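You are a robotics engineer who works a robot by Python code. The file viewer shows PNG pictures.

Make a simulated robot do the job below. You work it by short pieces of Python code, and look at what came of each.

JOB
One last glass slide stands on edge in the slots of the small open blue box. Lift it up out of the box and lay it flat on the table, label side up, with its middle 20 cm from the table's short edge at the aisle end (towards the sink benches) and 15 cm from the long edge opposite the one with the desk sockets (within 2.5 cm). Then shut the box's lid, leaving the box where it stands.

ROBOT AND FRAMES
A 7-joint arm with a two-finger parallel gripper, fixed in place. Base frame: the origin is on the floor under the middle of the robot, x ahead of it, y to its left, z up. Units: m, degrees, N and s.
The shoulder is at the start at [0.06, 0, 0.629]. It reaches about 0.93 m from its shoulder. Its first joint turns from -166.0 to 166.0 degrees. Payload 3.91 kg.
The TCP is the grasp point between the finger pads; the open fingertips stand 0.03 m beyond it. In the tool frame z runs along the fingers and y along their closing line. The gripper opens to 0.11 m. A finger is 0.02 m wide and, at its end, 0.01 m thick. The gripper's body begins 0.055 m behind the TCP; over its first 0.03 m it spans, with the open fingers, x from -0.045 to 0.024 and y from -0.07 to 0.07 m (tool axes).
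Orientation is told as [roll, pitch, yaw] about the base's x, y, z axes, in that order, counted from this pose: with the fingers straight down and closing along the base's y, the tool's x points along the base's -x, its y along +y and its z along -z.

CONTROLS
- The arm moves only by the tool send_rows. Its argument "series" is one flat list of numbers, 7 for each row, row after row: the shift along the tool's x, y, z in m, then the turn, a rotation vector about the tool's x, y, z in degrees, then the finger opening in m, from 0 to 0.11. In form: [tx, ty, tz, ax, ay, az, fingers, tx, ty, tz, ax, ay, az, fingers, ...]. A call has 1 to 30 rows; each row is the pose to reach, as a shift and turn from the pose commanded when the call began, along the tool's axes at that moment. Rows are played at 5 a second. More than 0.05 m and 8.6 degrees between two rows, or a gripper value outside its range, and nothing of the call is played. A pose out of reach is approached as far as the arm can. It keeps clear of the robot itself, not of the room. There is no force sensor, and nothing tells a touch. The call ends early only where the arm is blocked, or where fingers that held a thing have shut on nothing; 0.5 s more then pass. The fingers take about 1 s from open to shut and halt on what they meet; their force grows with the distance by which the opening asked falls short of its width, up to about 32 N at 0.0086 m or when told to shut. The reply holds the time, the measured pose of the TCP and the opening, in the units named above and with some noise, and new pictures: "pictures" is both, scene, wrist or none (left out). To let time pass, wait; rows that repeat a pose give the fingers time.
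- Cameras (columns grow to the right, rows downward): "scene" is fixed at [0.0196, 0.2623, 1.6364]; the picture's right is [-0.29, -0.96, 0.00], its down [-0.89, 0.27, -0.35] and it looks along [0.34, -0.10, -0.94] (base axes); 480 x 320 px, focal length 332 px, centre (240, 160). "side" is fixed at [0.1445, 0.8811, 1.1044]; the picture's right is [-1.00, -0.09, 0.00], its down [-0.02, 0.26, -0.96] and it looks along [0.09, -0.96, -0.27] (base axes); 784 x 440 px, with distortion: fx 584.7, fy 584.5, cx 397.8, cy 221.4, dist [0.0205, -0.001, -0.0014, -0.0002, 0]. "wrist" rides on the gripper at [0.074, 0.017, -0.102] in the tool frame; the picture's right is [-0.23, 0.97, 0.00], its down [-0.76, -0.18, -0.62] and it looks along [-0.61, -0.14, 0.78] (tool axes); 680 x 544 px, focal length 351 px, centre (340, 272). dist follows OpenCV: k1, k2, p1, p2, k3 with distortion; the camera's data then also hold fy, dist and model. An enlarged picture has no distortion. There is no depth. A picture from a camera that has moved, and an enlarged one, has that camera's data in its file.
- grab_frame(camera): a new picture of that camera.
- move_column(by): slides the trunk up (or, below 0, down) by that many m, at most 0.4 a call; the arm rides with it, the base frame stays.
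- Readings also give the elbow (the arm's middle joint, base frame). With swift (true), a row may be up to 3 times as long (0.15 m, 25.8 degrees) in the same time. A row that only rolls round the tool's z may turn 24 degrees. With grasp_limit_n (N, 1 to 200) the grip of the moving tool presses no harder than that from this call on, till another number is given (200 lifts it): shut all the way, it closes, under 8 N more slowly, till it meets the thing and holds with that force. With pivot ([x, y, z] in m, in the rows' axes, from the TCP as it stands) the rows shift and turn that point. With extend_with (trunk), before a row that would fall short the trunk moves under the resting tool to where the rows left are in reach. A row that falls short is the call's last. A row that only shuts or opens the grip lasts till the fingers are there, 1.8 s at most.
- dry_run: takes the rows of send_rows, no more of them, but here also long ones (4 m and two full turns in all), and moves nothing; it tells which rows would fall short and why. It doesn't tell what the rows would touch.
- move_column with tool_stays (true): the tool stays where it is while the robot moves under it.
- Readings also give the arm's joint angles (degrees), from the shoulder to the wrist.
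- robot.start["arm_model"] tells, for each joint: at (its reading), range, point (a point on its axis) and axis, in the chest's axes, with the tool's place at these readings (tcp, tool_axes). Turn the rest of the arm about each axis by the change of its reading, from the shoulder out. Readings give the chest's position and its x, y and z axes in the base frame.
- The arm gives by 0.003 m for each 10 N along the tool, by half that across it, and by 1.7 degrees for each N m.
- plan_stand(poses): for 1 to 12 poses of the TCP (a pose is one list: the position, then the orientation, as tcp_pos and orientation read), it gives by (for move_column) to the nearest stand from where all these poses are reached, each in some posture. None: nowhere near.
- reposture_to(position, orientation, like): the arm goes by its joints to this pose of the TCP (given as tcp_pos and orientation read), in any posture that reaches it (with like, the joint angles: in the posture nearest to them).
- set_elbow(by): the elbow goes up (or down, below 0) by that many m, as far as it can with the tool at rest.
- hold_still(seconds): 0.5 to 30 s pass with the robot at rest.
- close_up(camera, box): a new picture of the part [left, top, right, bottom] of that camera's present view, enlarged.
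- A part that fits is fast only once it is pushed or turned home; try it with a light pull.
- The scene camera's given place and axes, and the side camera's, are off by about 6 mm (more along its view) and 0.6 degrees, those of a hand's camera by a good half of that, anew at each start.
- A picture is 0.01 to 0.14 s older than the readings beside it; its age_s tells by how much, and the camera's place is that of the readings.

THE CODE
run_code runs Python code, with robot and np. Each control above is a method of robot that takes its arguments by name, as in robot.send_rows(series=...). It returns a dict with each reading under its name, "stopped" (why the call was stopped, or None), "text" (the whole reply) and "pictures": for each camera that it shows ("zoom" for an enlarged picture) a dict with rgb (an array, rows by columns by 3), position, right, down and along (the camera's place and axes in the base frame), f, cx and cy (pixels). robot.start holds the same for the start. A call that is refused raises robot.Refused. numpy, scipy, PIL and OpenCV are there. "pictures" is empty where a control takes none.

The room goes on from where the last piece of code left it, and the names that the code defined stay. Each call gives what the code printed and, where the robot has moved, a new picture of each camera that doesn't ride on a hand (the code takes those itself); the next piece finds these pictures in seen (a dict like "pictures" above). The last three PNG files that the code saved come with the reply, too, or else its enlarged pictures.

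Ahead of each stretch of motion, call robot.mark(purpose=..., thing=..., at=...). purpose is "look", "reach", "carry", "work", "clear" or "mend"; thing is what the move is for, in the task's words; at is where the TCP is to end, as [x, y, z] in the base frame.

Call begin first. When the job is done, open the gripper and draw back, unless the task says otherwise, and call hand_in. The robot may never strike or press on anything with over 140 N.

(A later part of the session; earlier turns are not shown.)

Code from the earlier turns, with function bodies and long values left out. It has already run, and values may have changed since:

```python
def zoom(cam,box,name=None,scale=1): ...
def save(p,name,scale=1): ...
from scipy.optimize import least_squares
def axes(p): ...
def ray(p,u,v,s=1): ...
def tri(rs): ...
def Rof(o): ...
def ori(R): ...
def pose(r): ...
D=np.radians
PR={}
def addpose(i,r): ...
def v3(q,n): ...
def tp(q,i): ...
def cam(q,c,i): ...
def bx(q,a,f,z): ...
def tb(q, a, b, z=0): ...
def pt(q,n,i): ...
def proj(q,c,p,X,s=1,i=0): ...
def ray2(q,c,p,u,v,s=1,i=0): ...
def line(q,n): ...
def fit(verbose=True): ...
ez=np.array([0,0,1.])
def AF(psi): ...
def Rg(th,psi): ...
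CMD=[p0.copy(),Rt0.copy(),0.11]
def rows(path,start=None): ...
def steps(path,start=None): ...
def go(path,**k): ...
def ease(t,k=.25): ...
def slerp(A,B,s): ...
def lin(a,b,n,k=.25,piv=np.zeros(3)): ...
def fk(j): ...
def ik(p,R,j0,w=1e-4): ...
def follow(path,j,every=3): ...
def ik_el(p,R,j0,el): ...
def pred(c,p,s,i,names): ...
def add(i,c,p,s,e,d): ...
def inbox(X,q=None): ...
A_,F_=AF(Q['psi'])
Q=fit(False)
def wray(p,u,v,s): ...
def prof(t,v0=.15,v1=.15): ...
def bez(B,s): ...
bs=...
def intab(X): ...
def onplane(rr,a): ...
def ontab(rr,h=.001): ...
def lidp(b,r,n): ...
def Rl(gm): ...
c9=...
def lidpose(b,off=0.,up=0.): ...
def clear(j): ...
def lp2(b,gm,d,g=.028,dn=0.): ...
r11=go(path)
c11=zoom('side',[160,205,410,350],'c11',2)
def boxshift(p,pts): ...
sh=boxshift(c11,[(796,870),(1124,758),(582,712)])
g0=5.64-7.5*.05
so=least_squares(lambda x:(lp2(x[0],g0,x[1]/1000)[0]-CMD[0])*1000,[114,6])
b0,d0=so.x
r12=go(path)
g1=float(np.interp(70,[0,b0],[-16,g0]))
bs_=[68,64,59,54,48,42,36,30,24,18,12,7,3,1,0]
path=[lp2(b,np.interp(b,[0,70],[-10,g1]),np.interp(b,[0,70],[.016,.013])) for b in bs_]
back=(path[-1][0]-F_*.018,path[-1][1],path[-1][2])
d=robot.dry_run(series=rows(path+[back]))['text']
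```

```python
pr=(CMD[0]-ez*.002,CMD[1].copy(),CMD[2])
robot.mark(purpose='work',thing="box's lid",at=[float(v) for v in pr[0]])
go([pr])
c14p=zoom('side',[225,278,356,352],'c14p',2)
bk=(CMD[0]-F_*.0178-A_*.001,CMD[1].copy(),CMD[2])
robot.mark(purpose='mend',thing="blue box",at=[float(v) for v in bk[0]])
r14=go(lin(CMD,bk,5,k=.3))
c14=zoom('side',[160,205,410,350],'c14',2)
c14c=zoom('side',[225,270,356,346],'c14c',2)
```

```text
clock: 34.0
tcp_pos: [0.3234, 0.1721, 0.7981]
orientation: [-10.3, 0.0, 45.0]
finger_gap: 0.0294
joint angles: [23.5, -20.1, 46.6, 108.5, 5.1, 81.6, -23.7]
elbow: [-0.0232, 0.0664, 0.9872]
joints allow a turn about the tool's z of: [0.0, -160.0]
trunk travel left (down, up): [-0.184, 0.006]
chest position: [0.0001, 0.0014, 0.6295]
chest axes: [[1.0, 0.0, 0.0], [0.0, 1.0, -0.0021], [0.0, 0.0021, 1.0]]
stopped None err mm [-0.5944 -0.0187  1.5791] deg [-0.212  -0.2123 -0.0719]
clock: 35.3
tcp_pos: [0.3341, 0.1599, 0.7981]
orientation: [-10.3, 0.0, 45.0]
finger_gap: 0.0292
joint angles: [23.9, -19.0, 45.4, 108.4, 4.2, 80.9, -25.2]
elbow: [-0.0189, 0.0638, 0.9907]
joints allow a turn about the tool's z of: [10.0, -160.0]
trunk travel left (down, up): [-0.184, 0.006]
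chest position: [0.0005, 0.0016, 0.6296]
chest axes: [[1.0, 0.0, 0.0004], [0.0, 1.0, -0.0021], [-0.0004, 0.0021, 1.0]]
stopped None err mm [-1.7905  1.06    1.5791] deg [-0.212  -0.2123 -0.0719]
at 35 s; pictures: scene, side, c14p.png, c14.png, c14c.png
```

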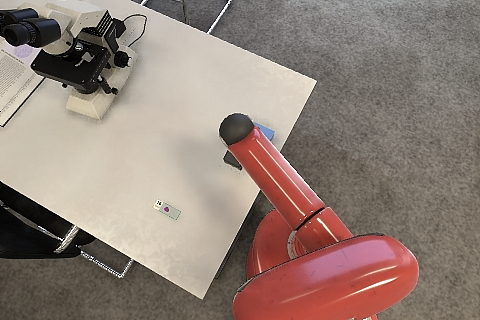

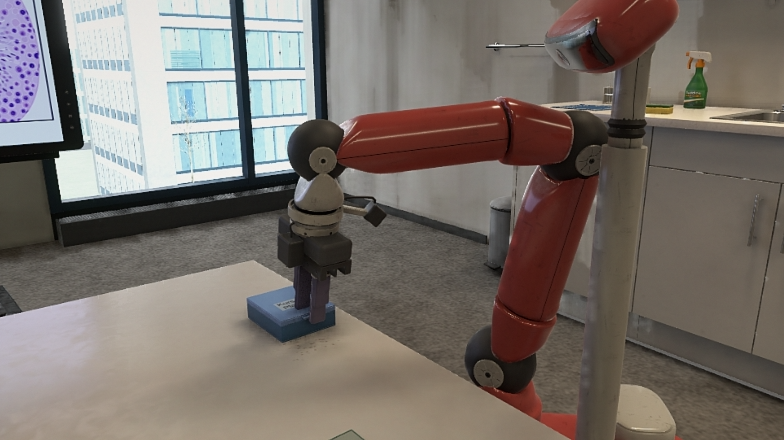

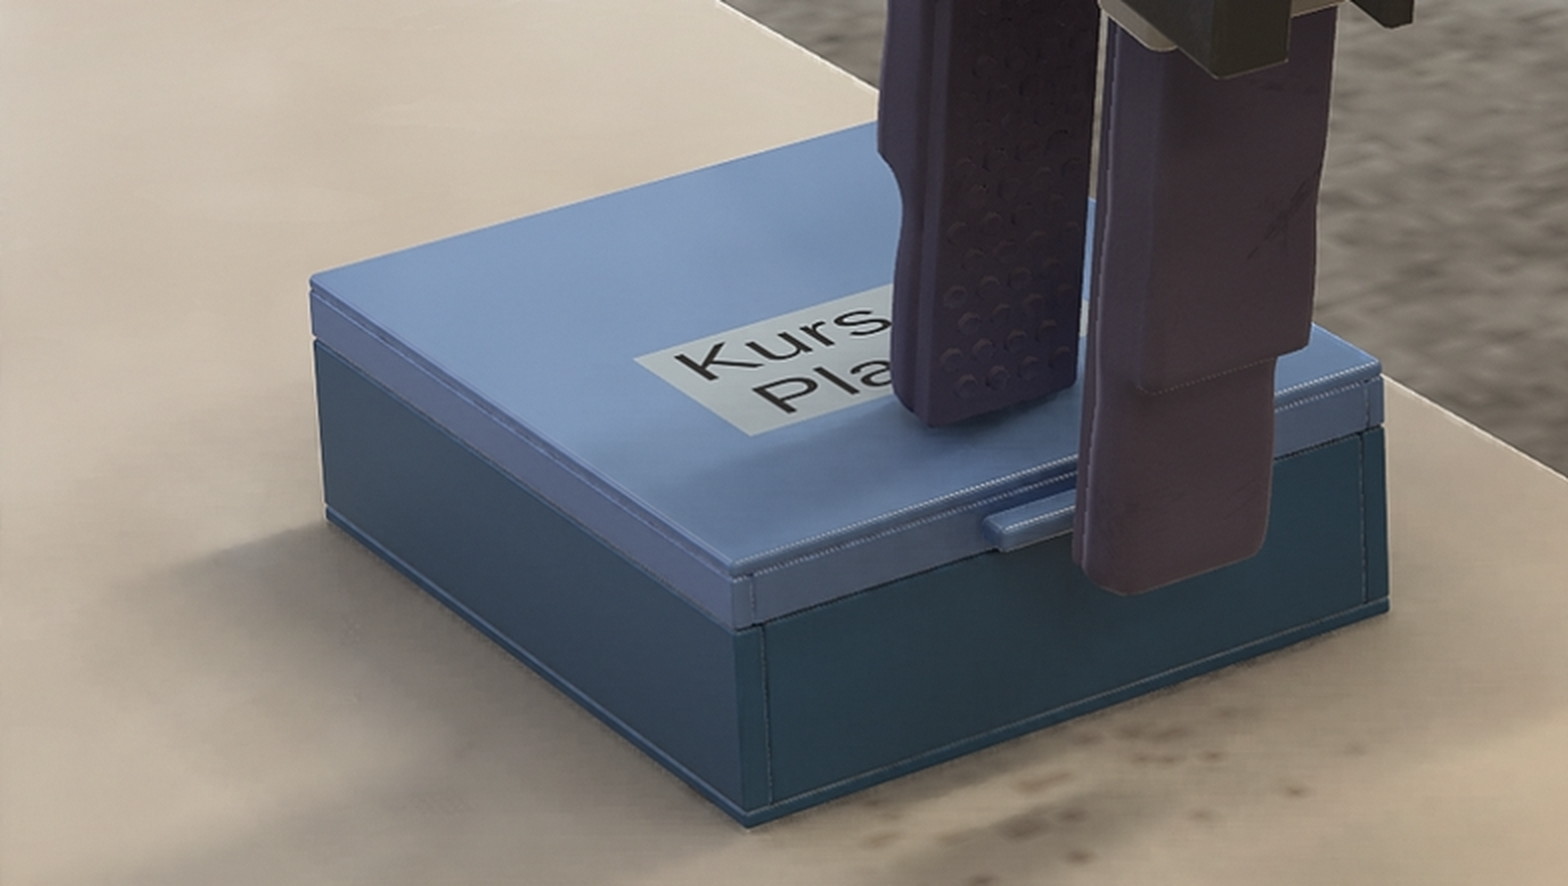

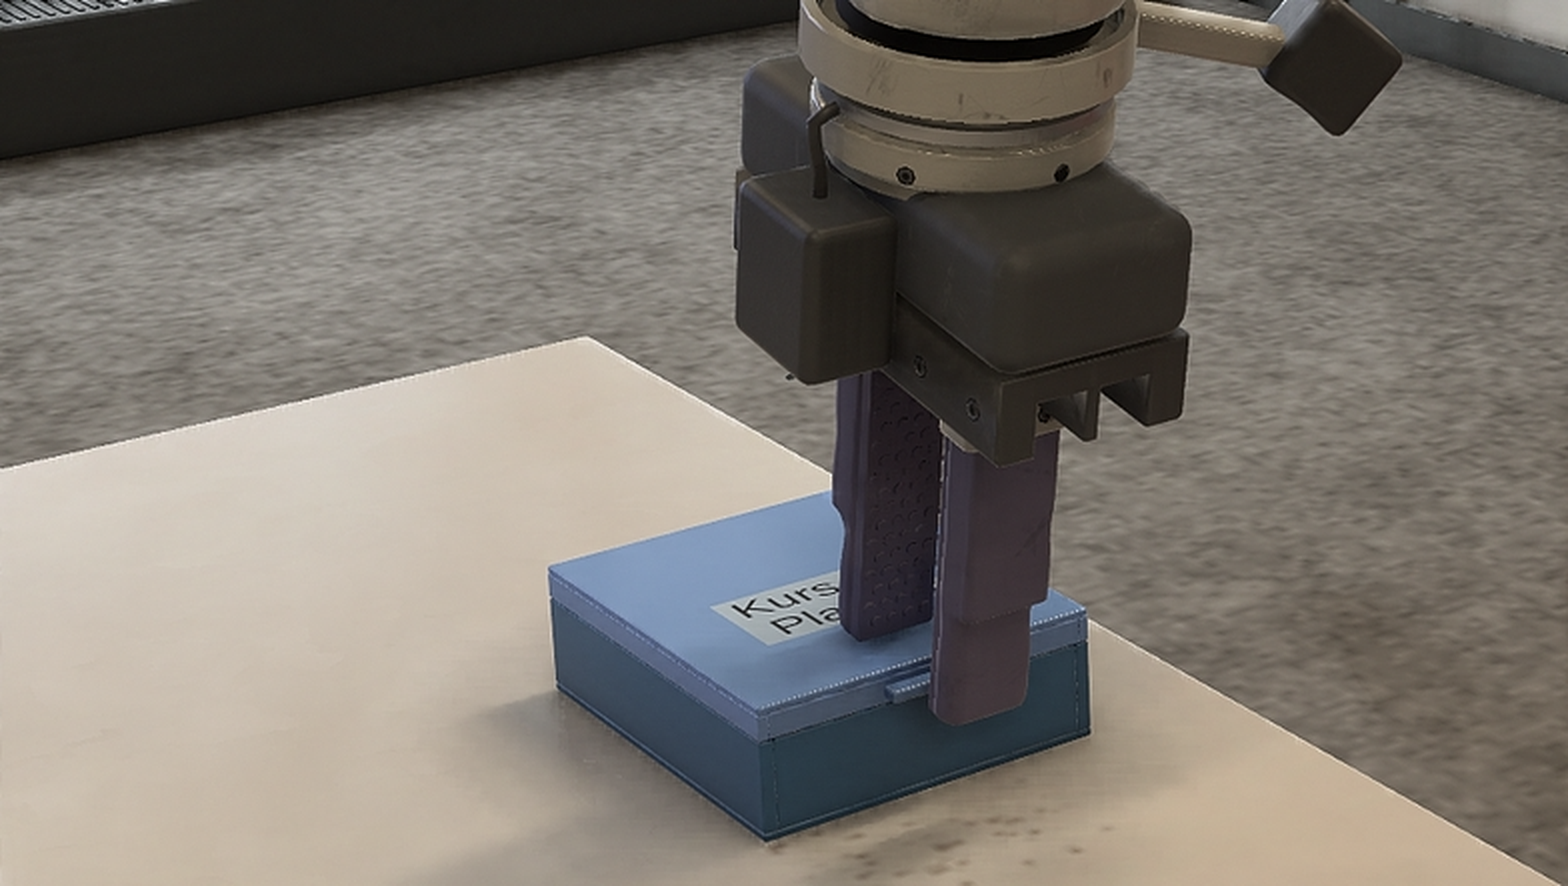

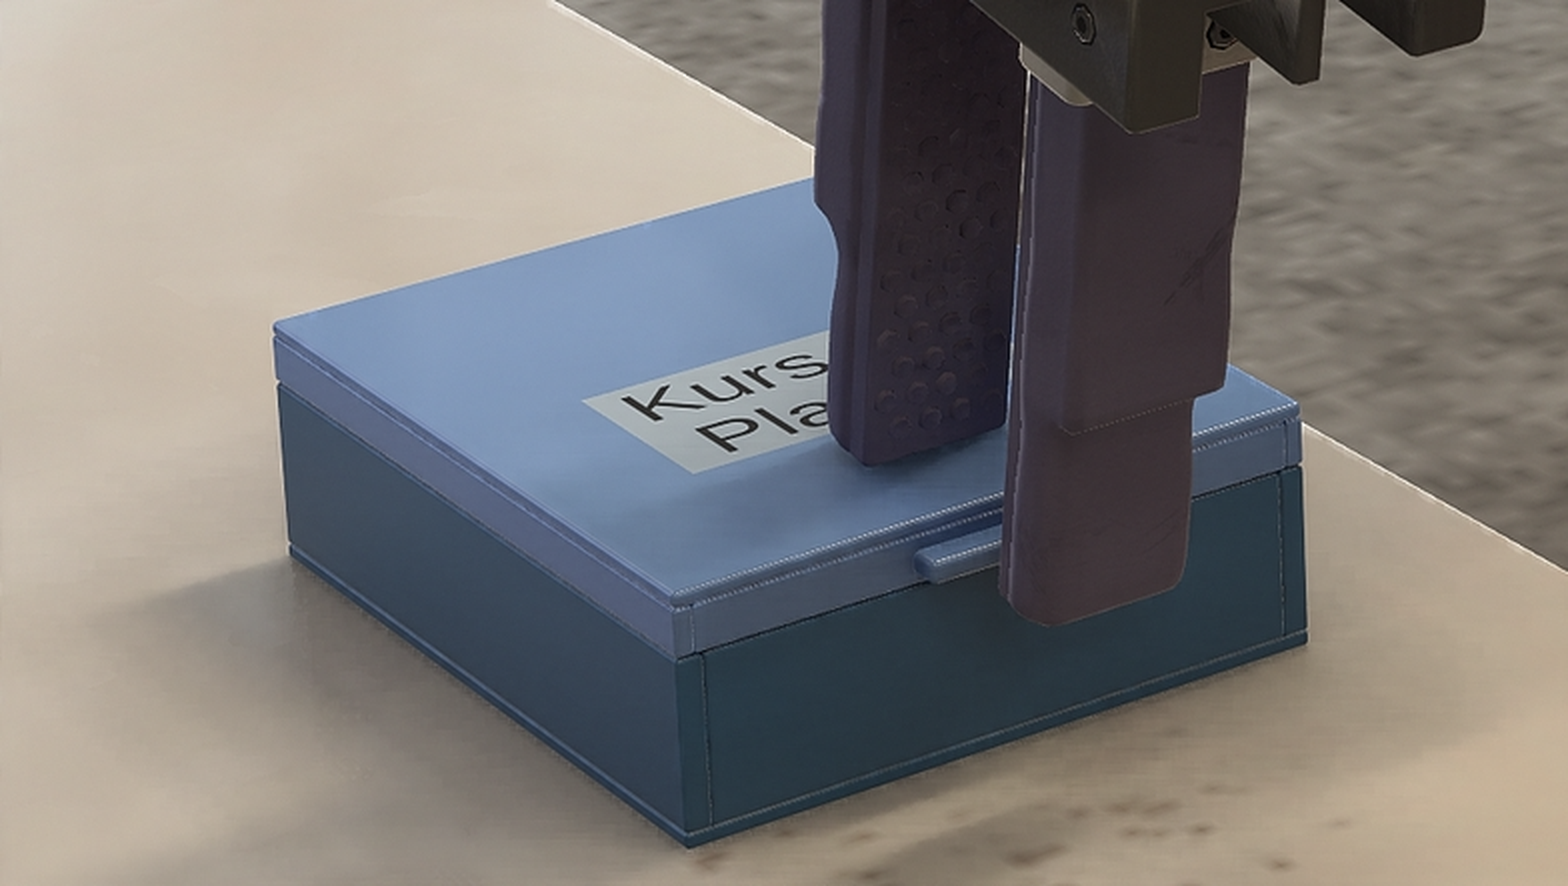

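```python
s0=CMD[0].copy(); e0=s0+ez*.115+np.array([.06,-.05,0])
B=[s0,s0+ez*.05,s0+ez*.09+np.array([.02,-.015,0]),e0]
path=[]
for i in range(1,11):
    s=prof(i/10); path.append((bez(B,s),CMD[1].copy(),float(np.interp(i,[2,8],[.028,.11]))))
d=robot.dry_run(series=rows(path))['text']; print(d)
if d.startswith('every'):
    robot.mark(purpose='clear',thing="box's lid",at=[float(v) for v in e0])
    r15=go(path)
    c15=zoom('side',[225,270,356,346],'c15',2)
    b15=zoom('scene',bs,'b15',3)
```

```text
every row is in reach
clock: 37.8
tcp_pos: [0.396, 0.1077, 0.9131]
orientation: [-10.0, 0.1, 45.1]
finger_gap: 0.1102
joint angles: [26.2, -6.8, 42.8, 82.7, -4.1, 97.4, -29.2]
elbow: [0.0552, 0.0317, 1.0045]
joints allow a turn about the tool's z of: [250.0, -140.0]
trunk travel left (down, up): [-0.184, 0.006]
chest position: [0.0002, 0.0005, 0.6279]
chest axes: [[1.0, 0.0, -0.0007], [0.0, 1.0, -0.0017], [0.0007, 0.0017, 1.0]]
stopped None err mm [ 0.1095 -1.14    1.5791] deg [-0.0708  0.0706  0.0281]
at 38 s; pictures: scene, side, c15.png, b15.png
```

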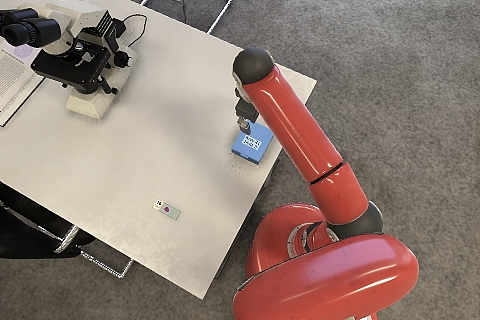

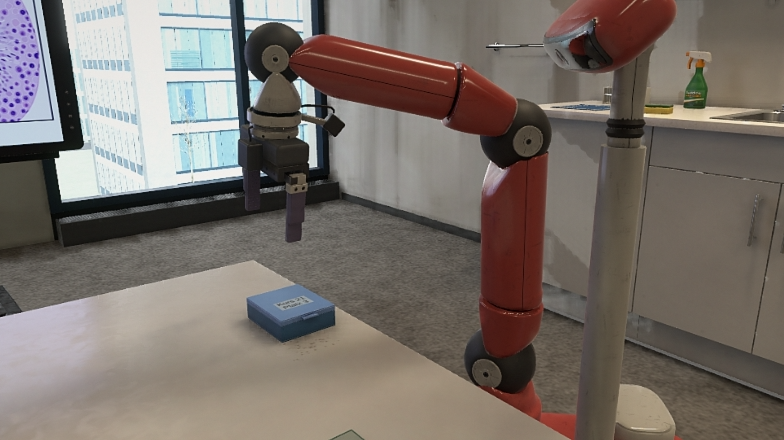

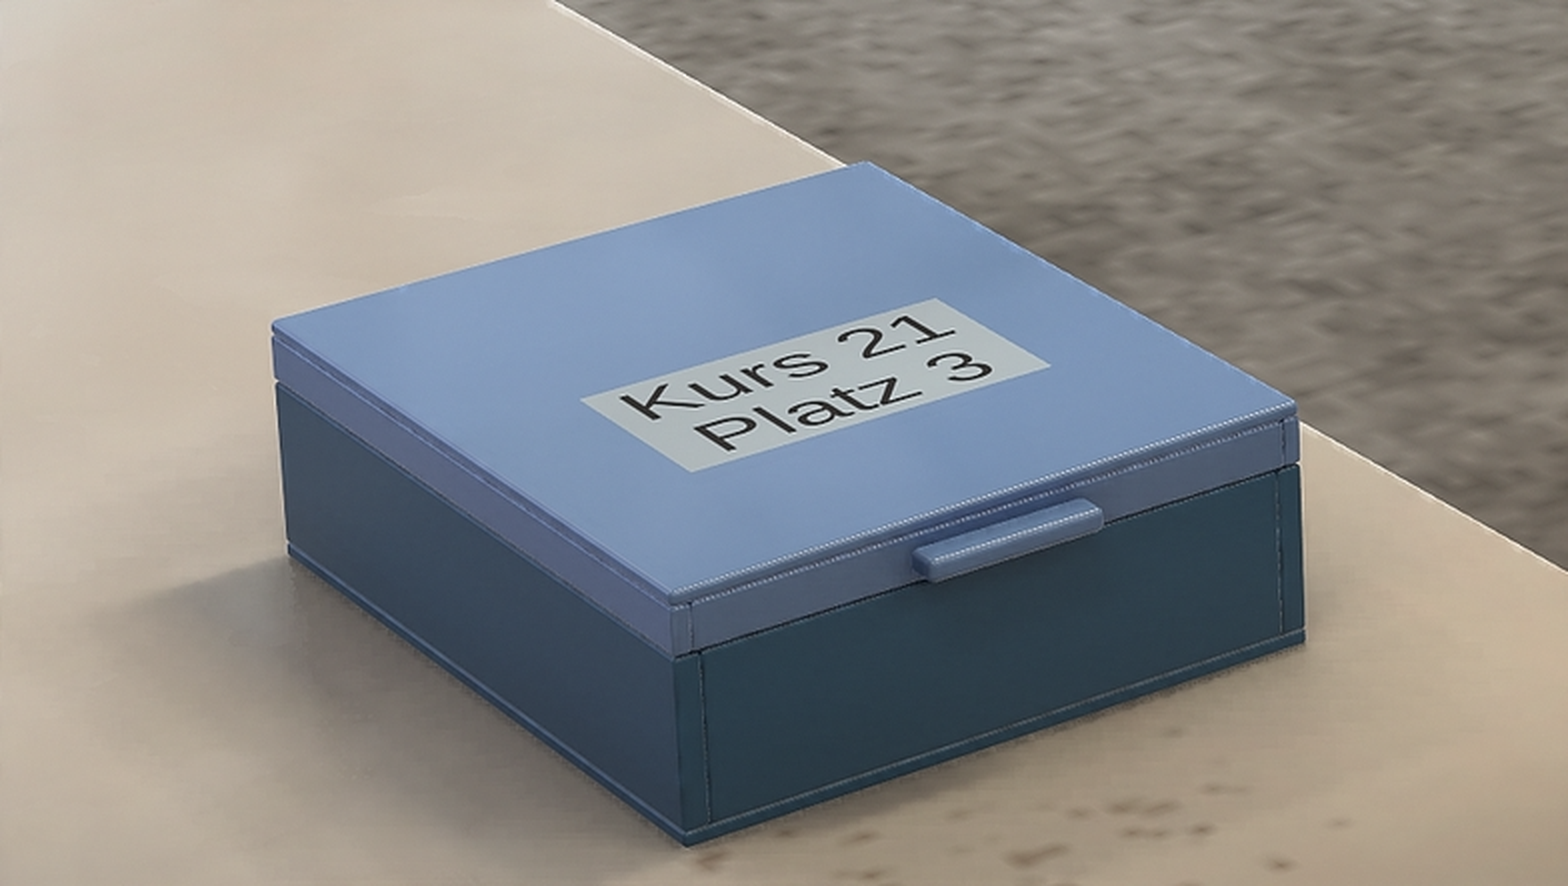

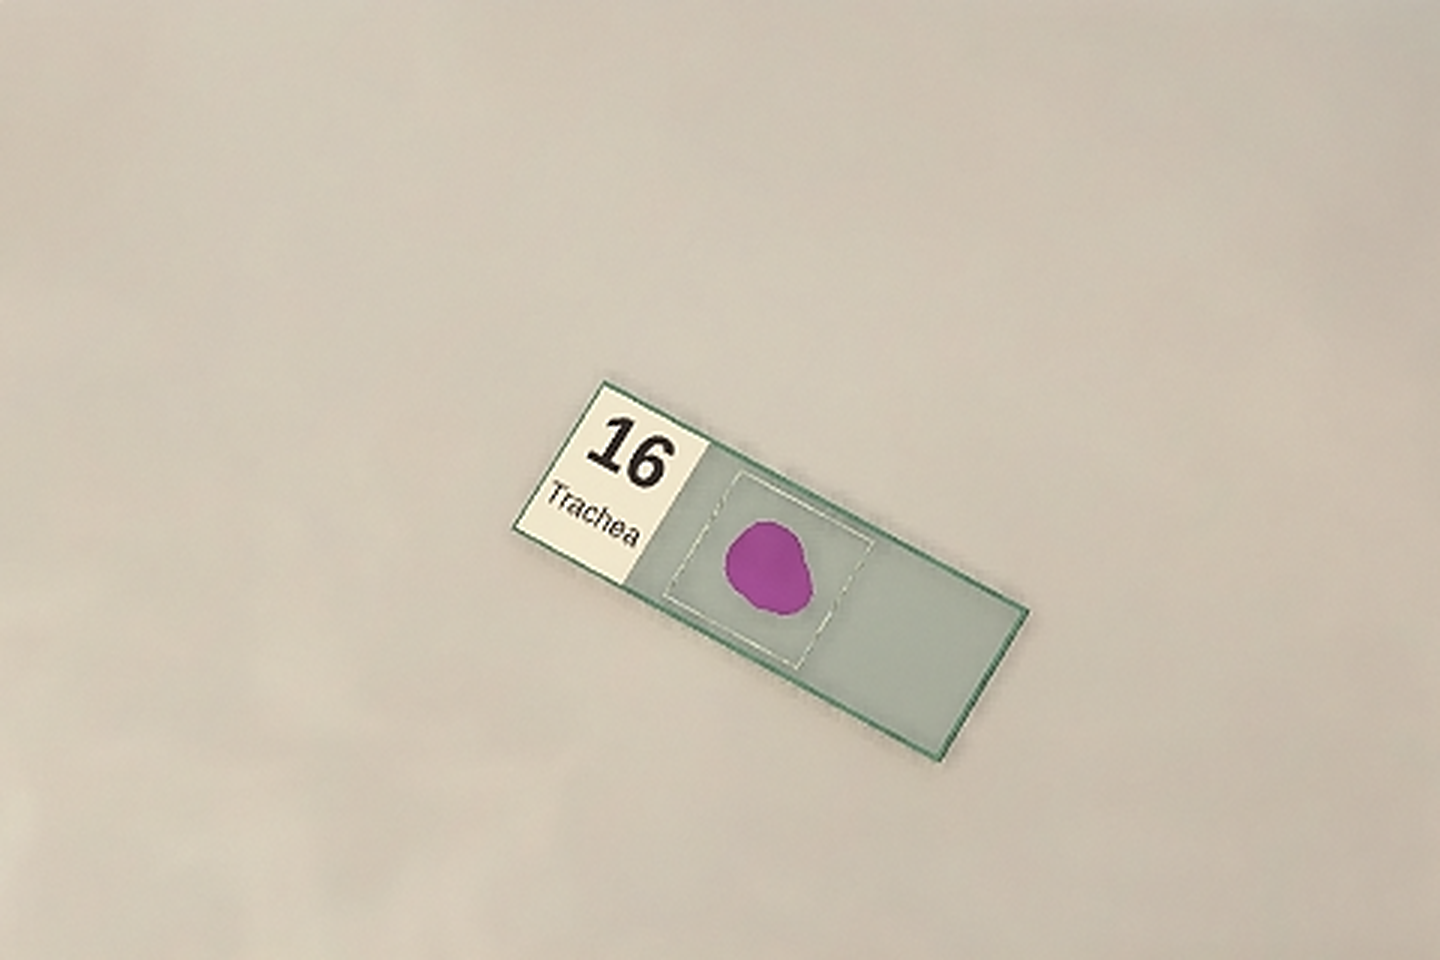

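Request:
hand_in()

```text
Handed in.
```

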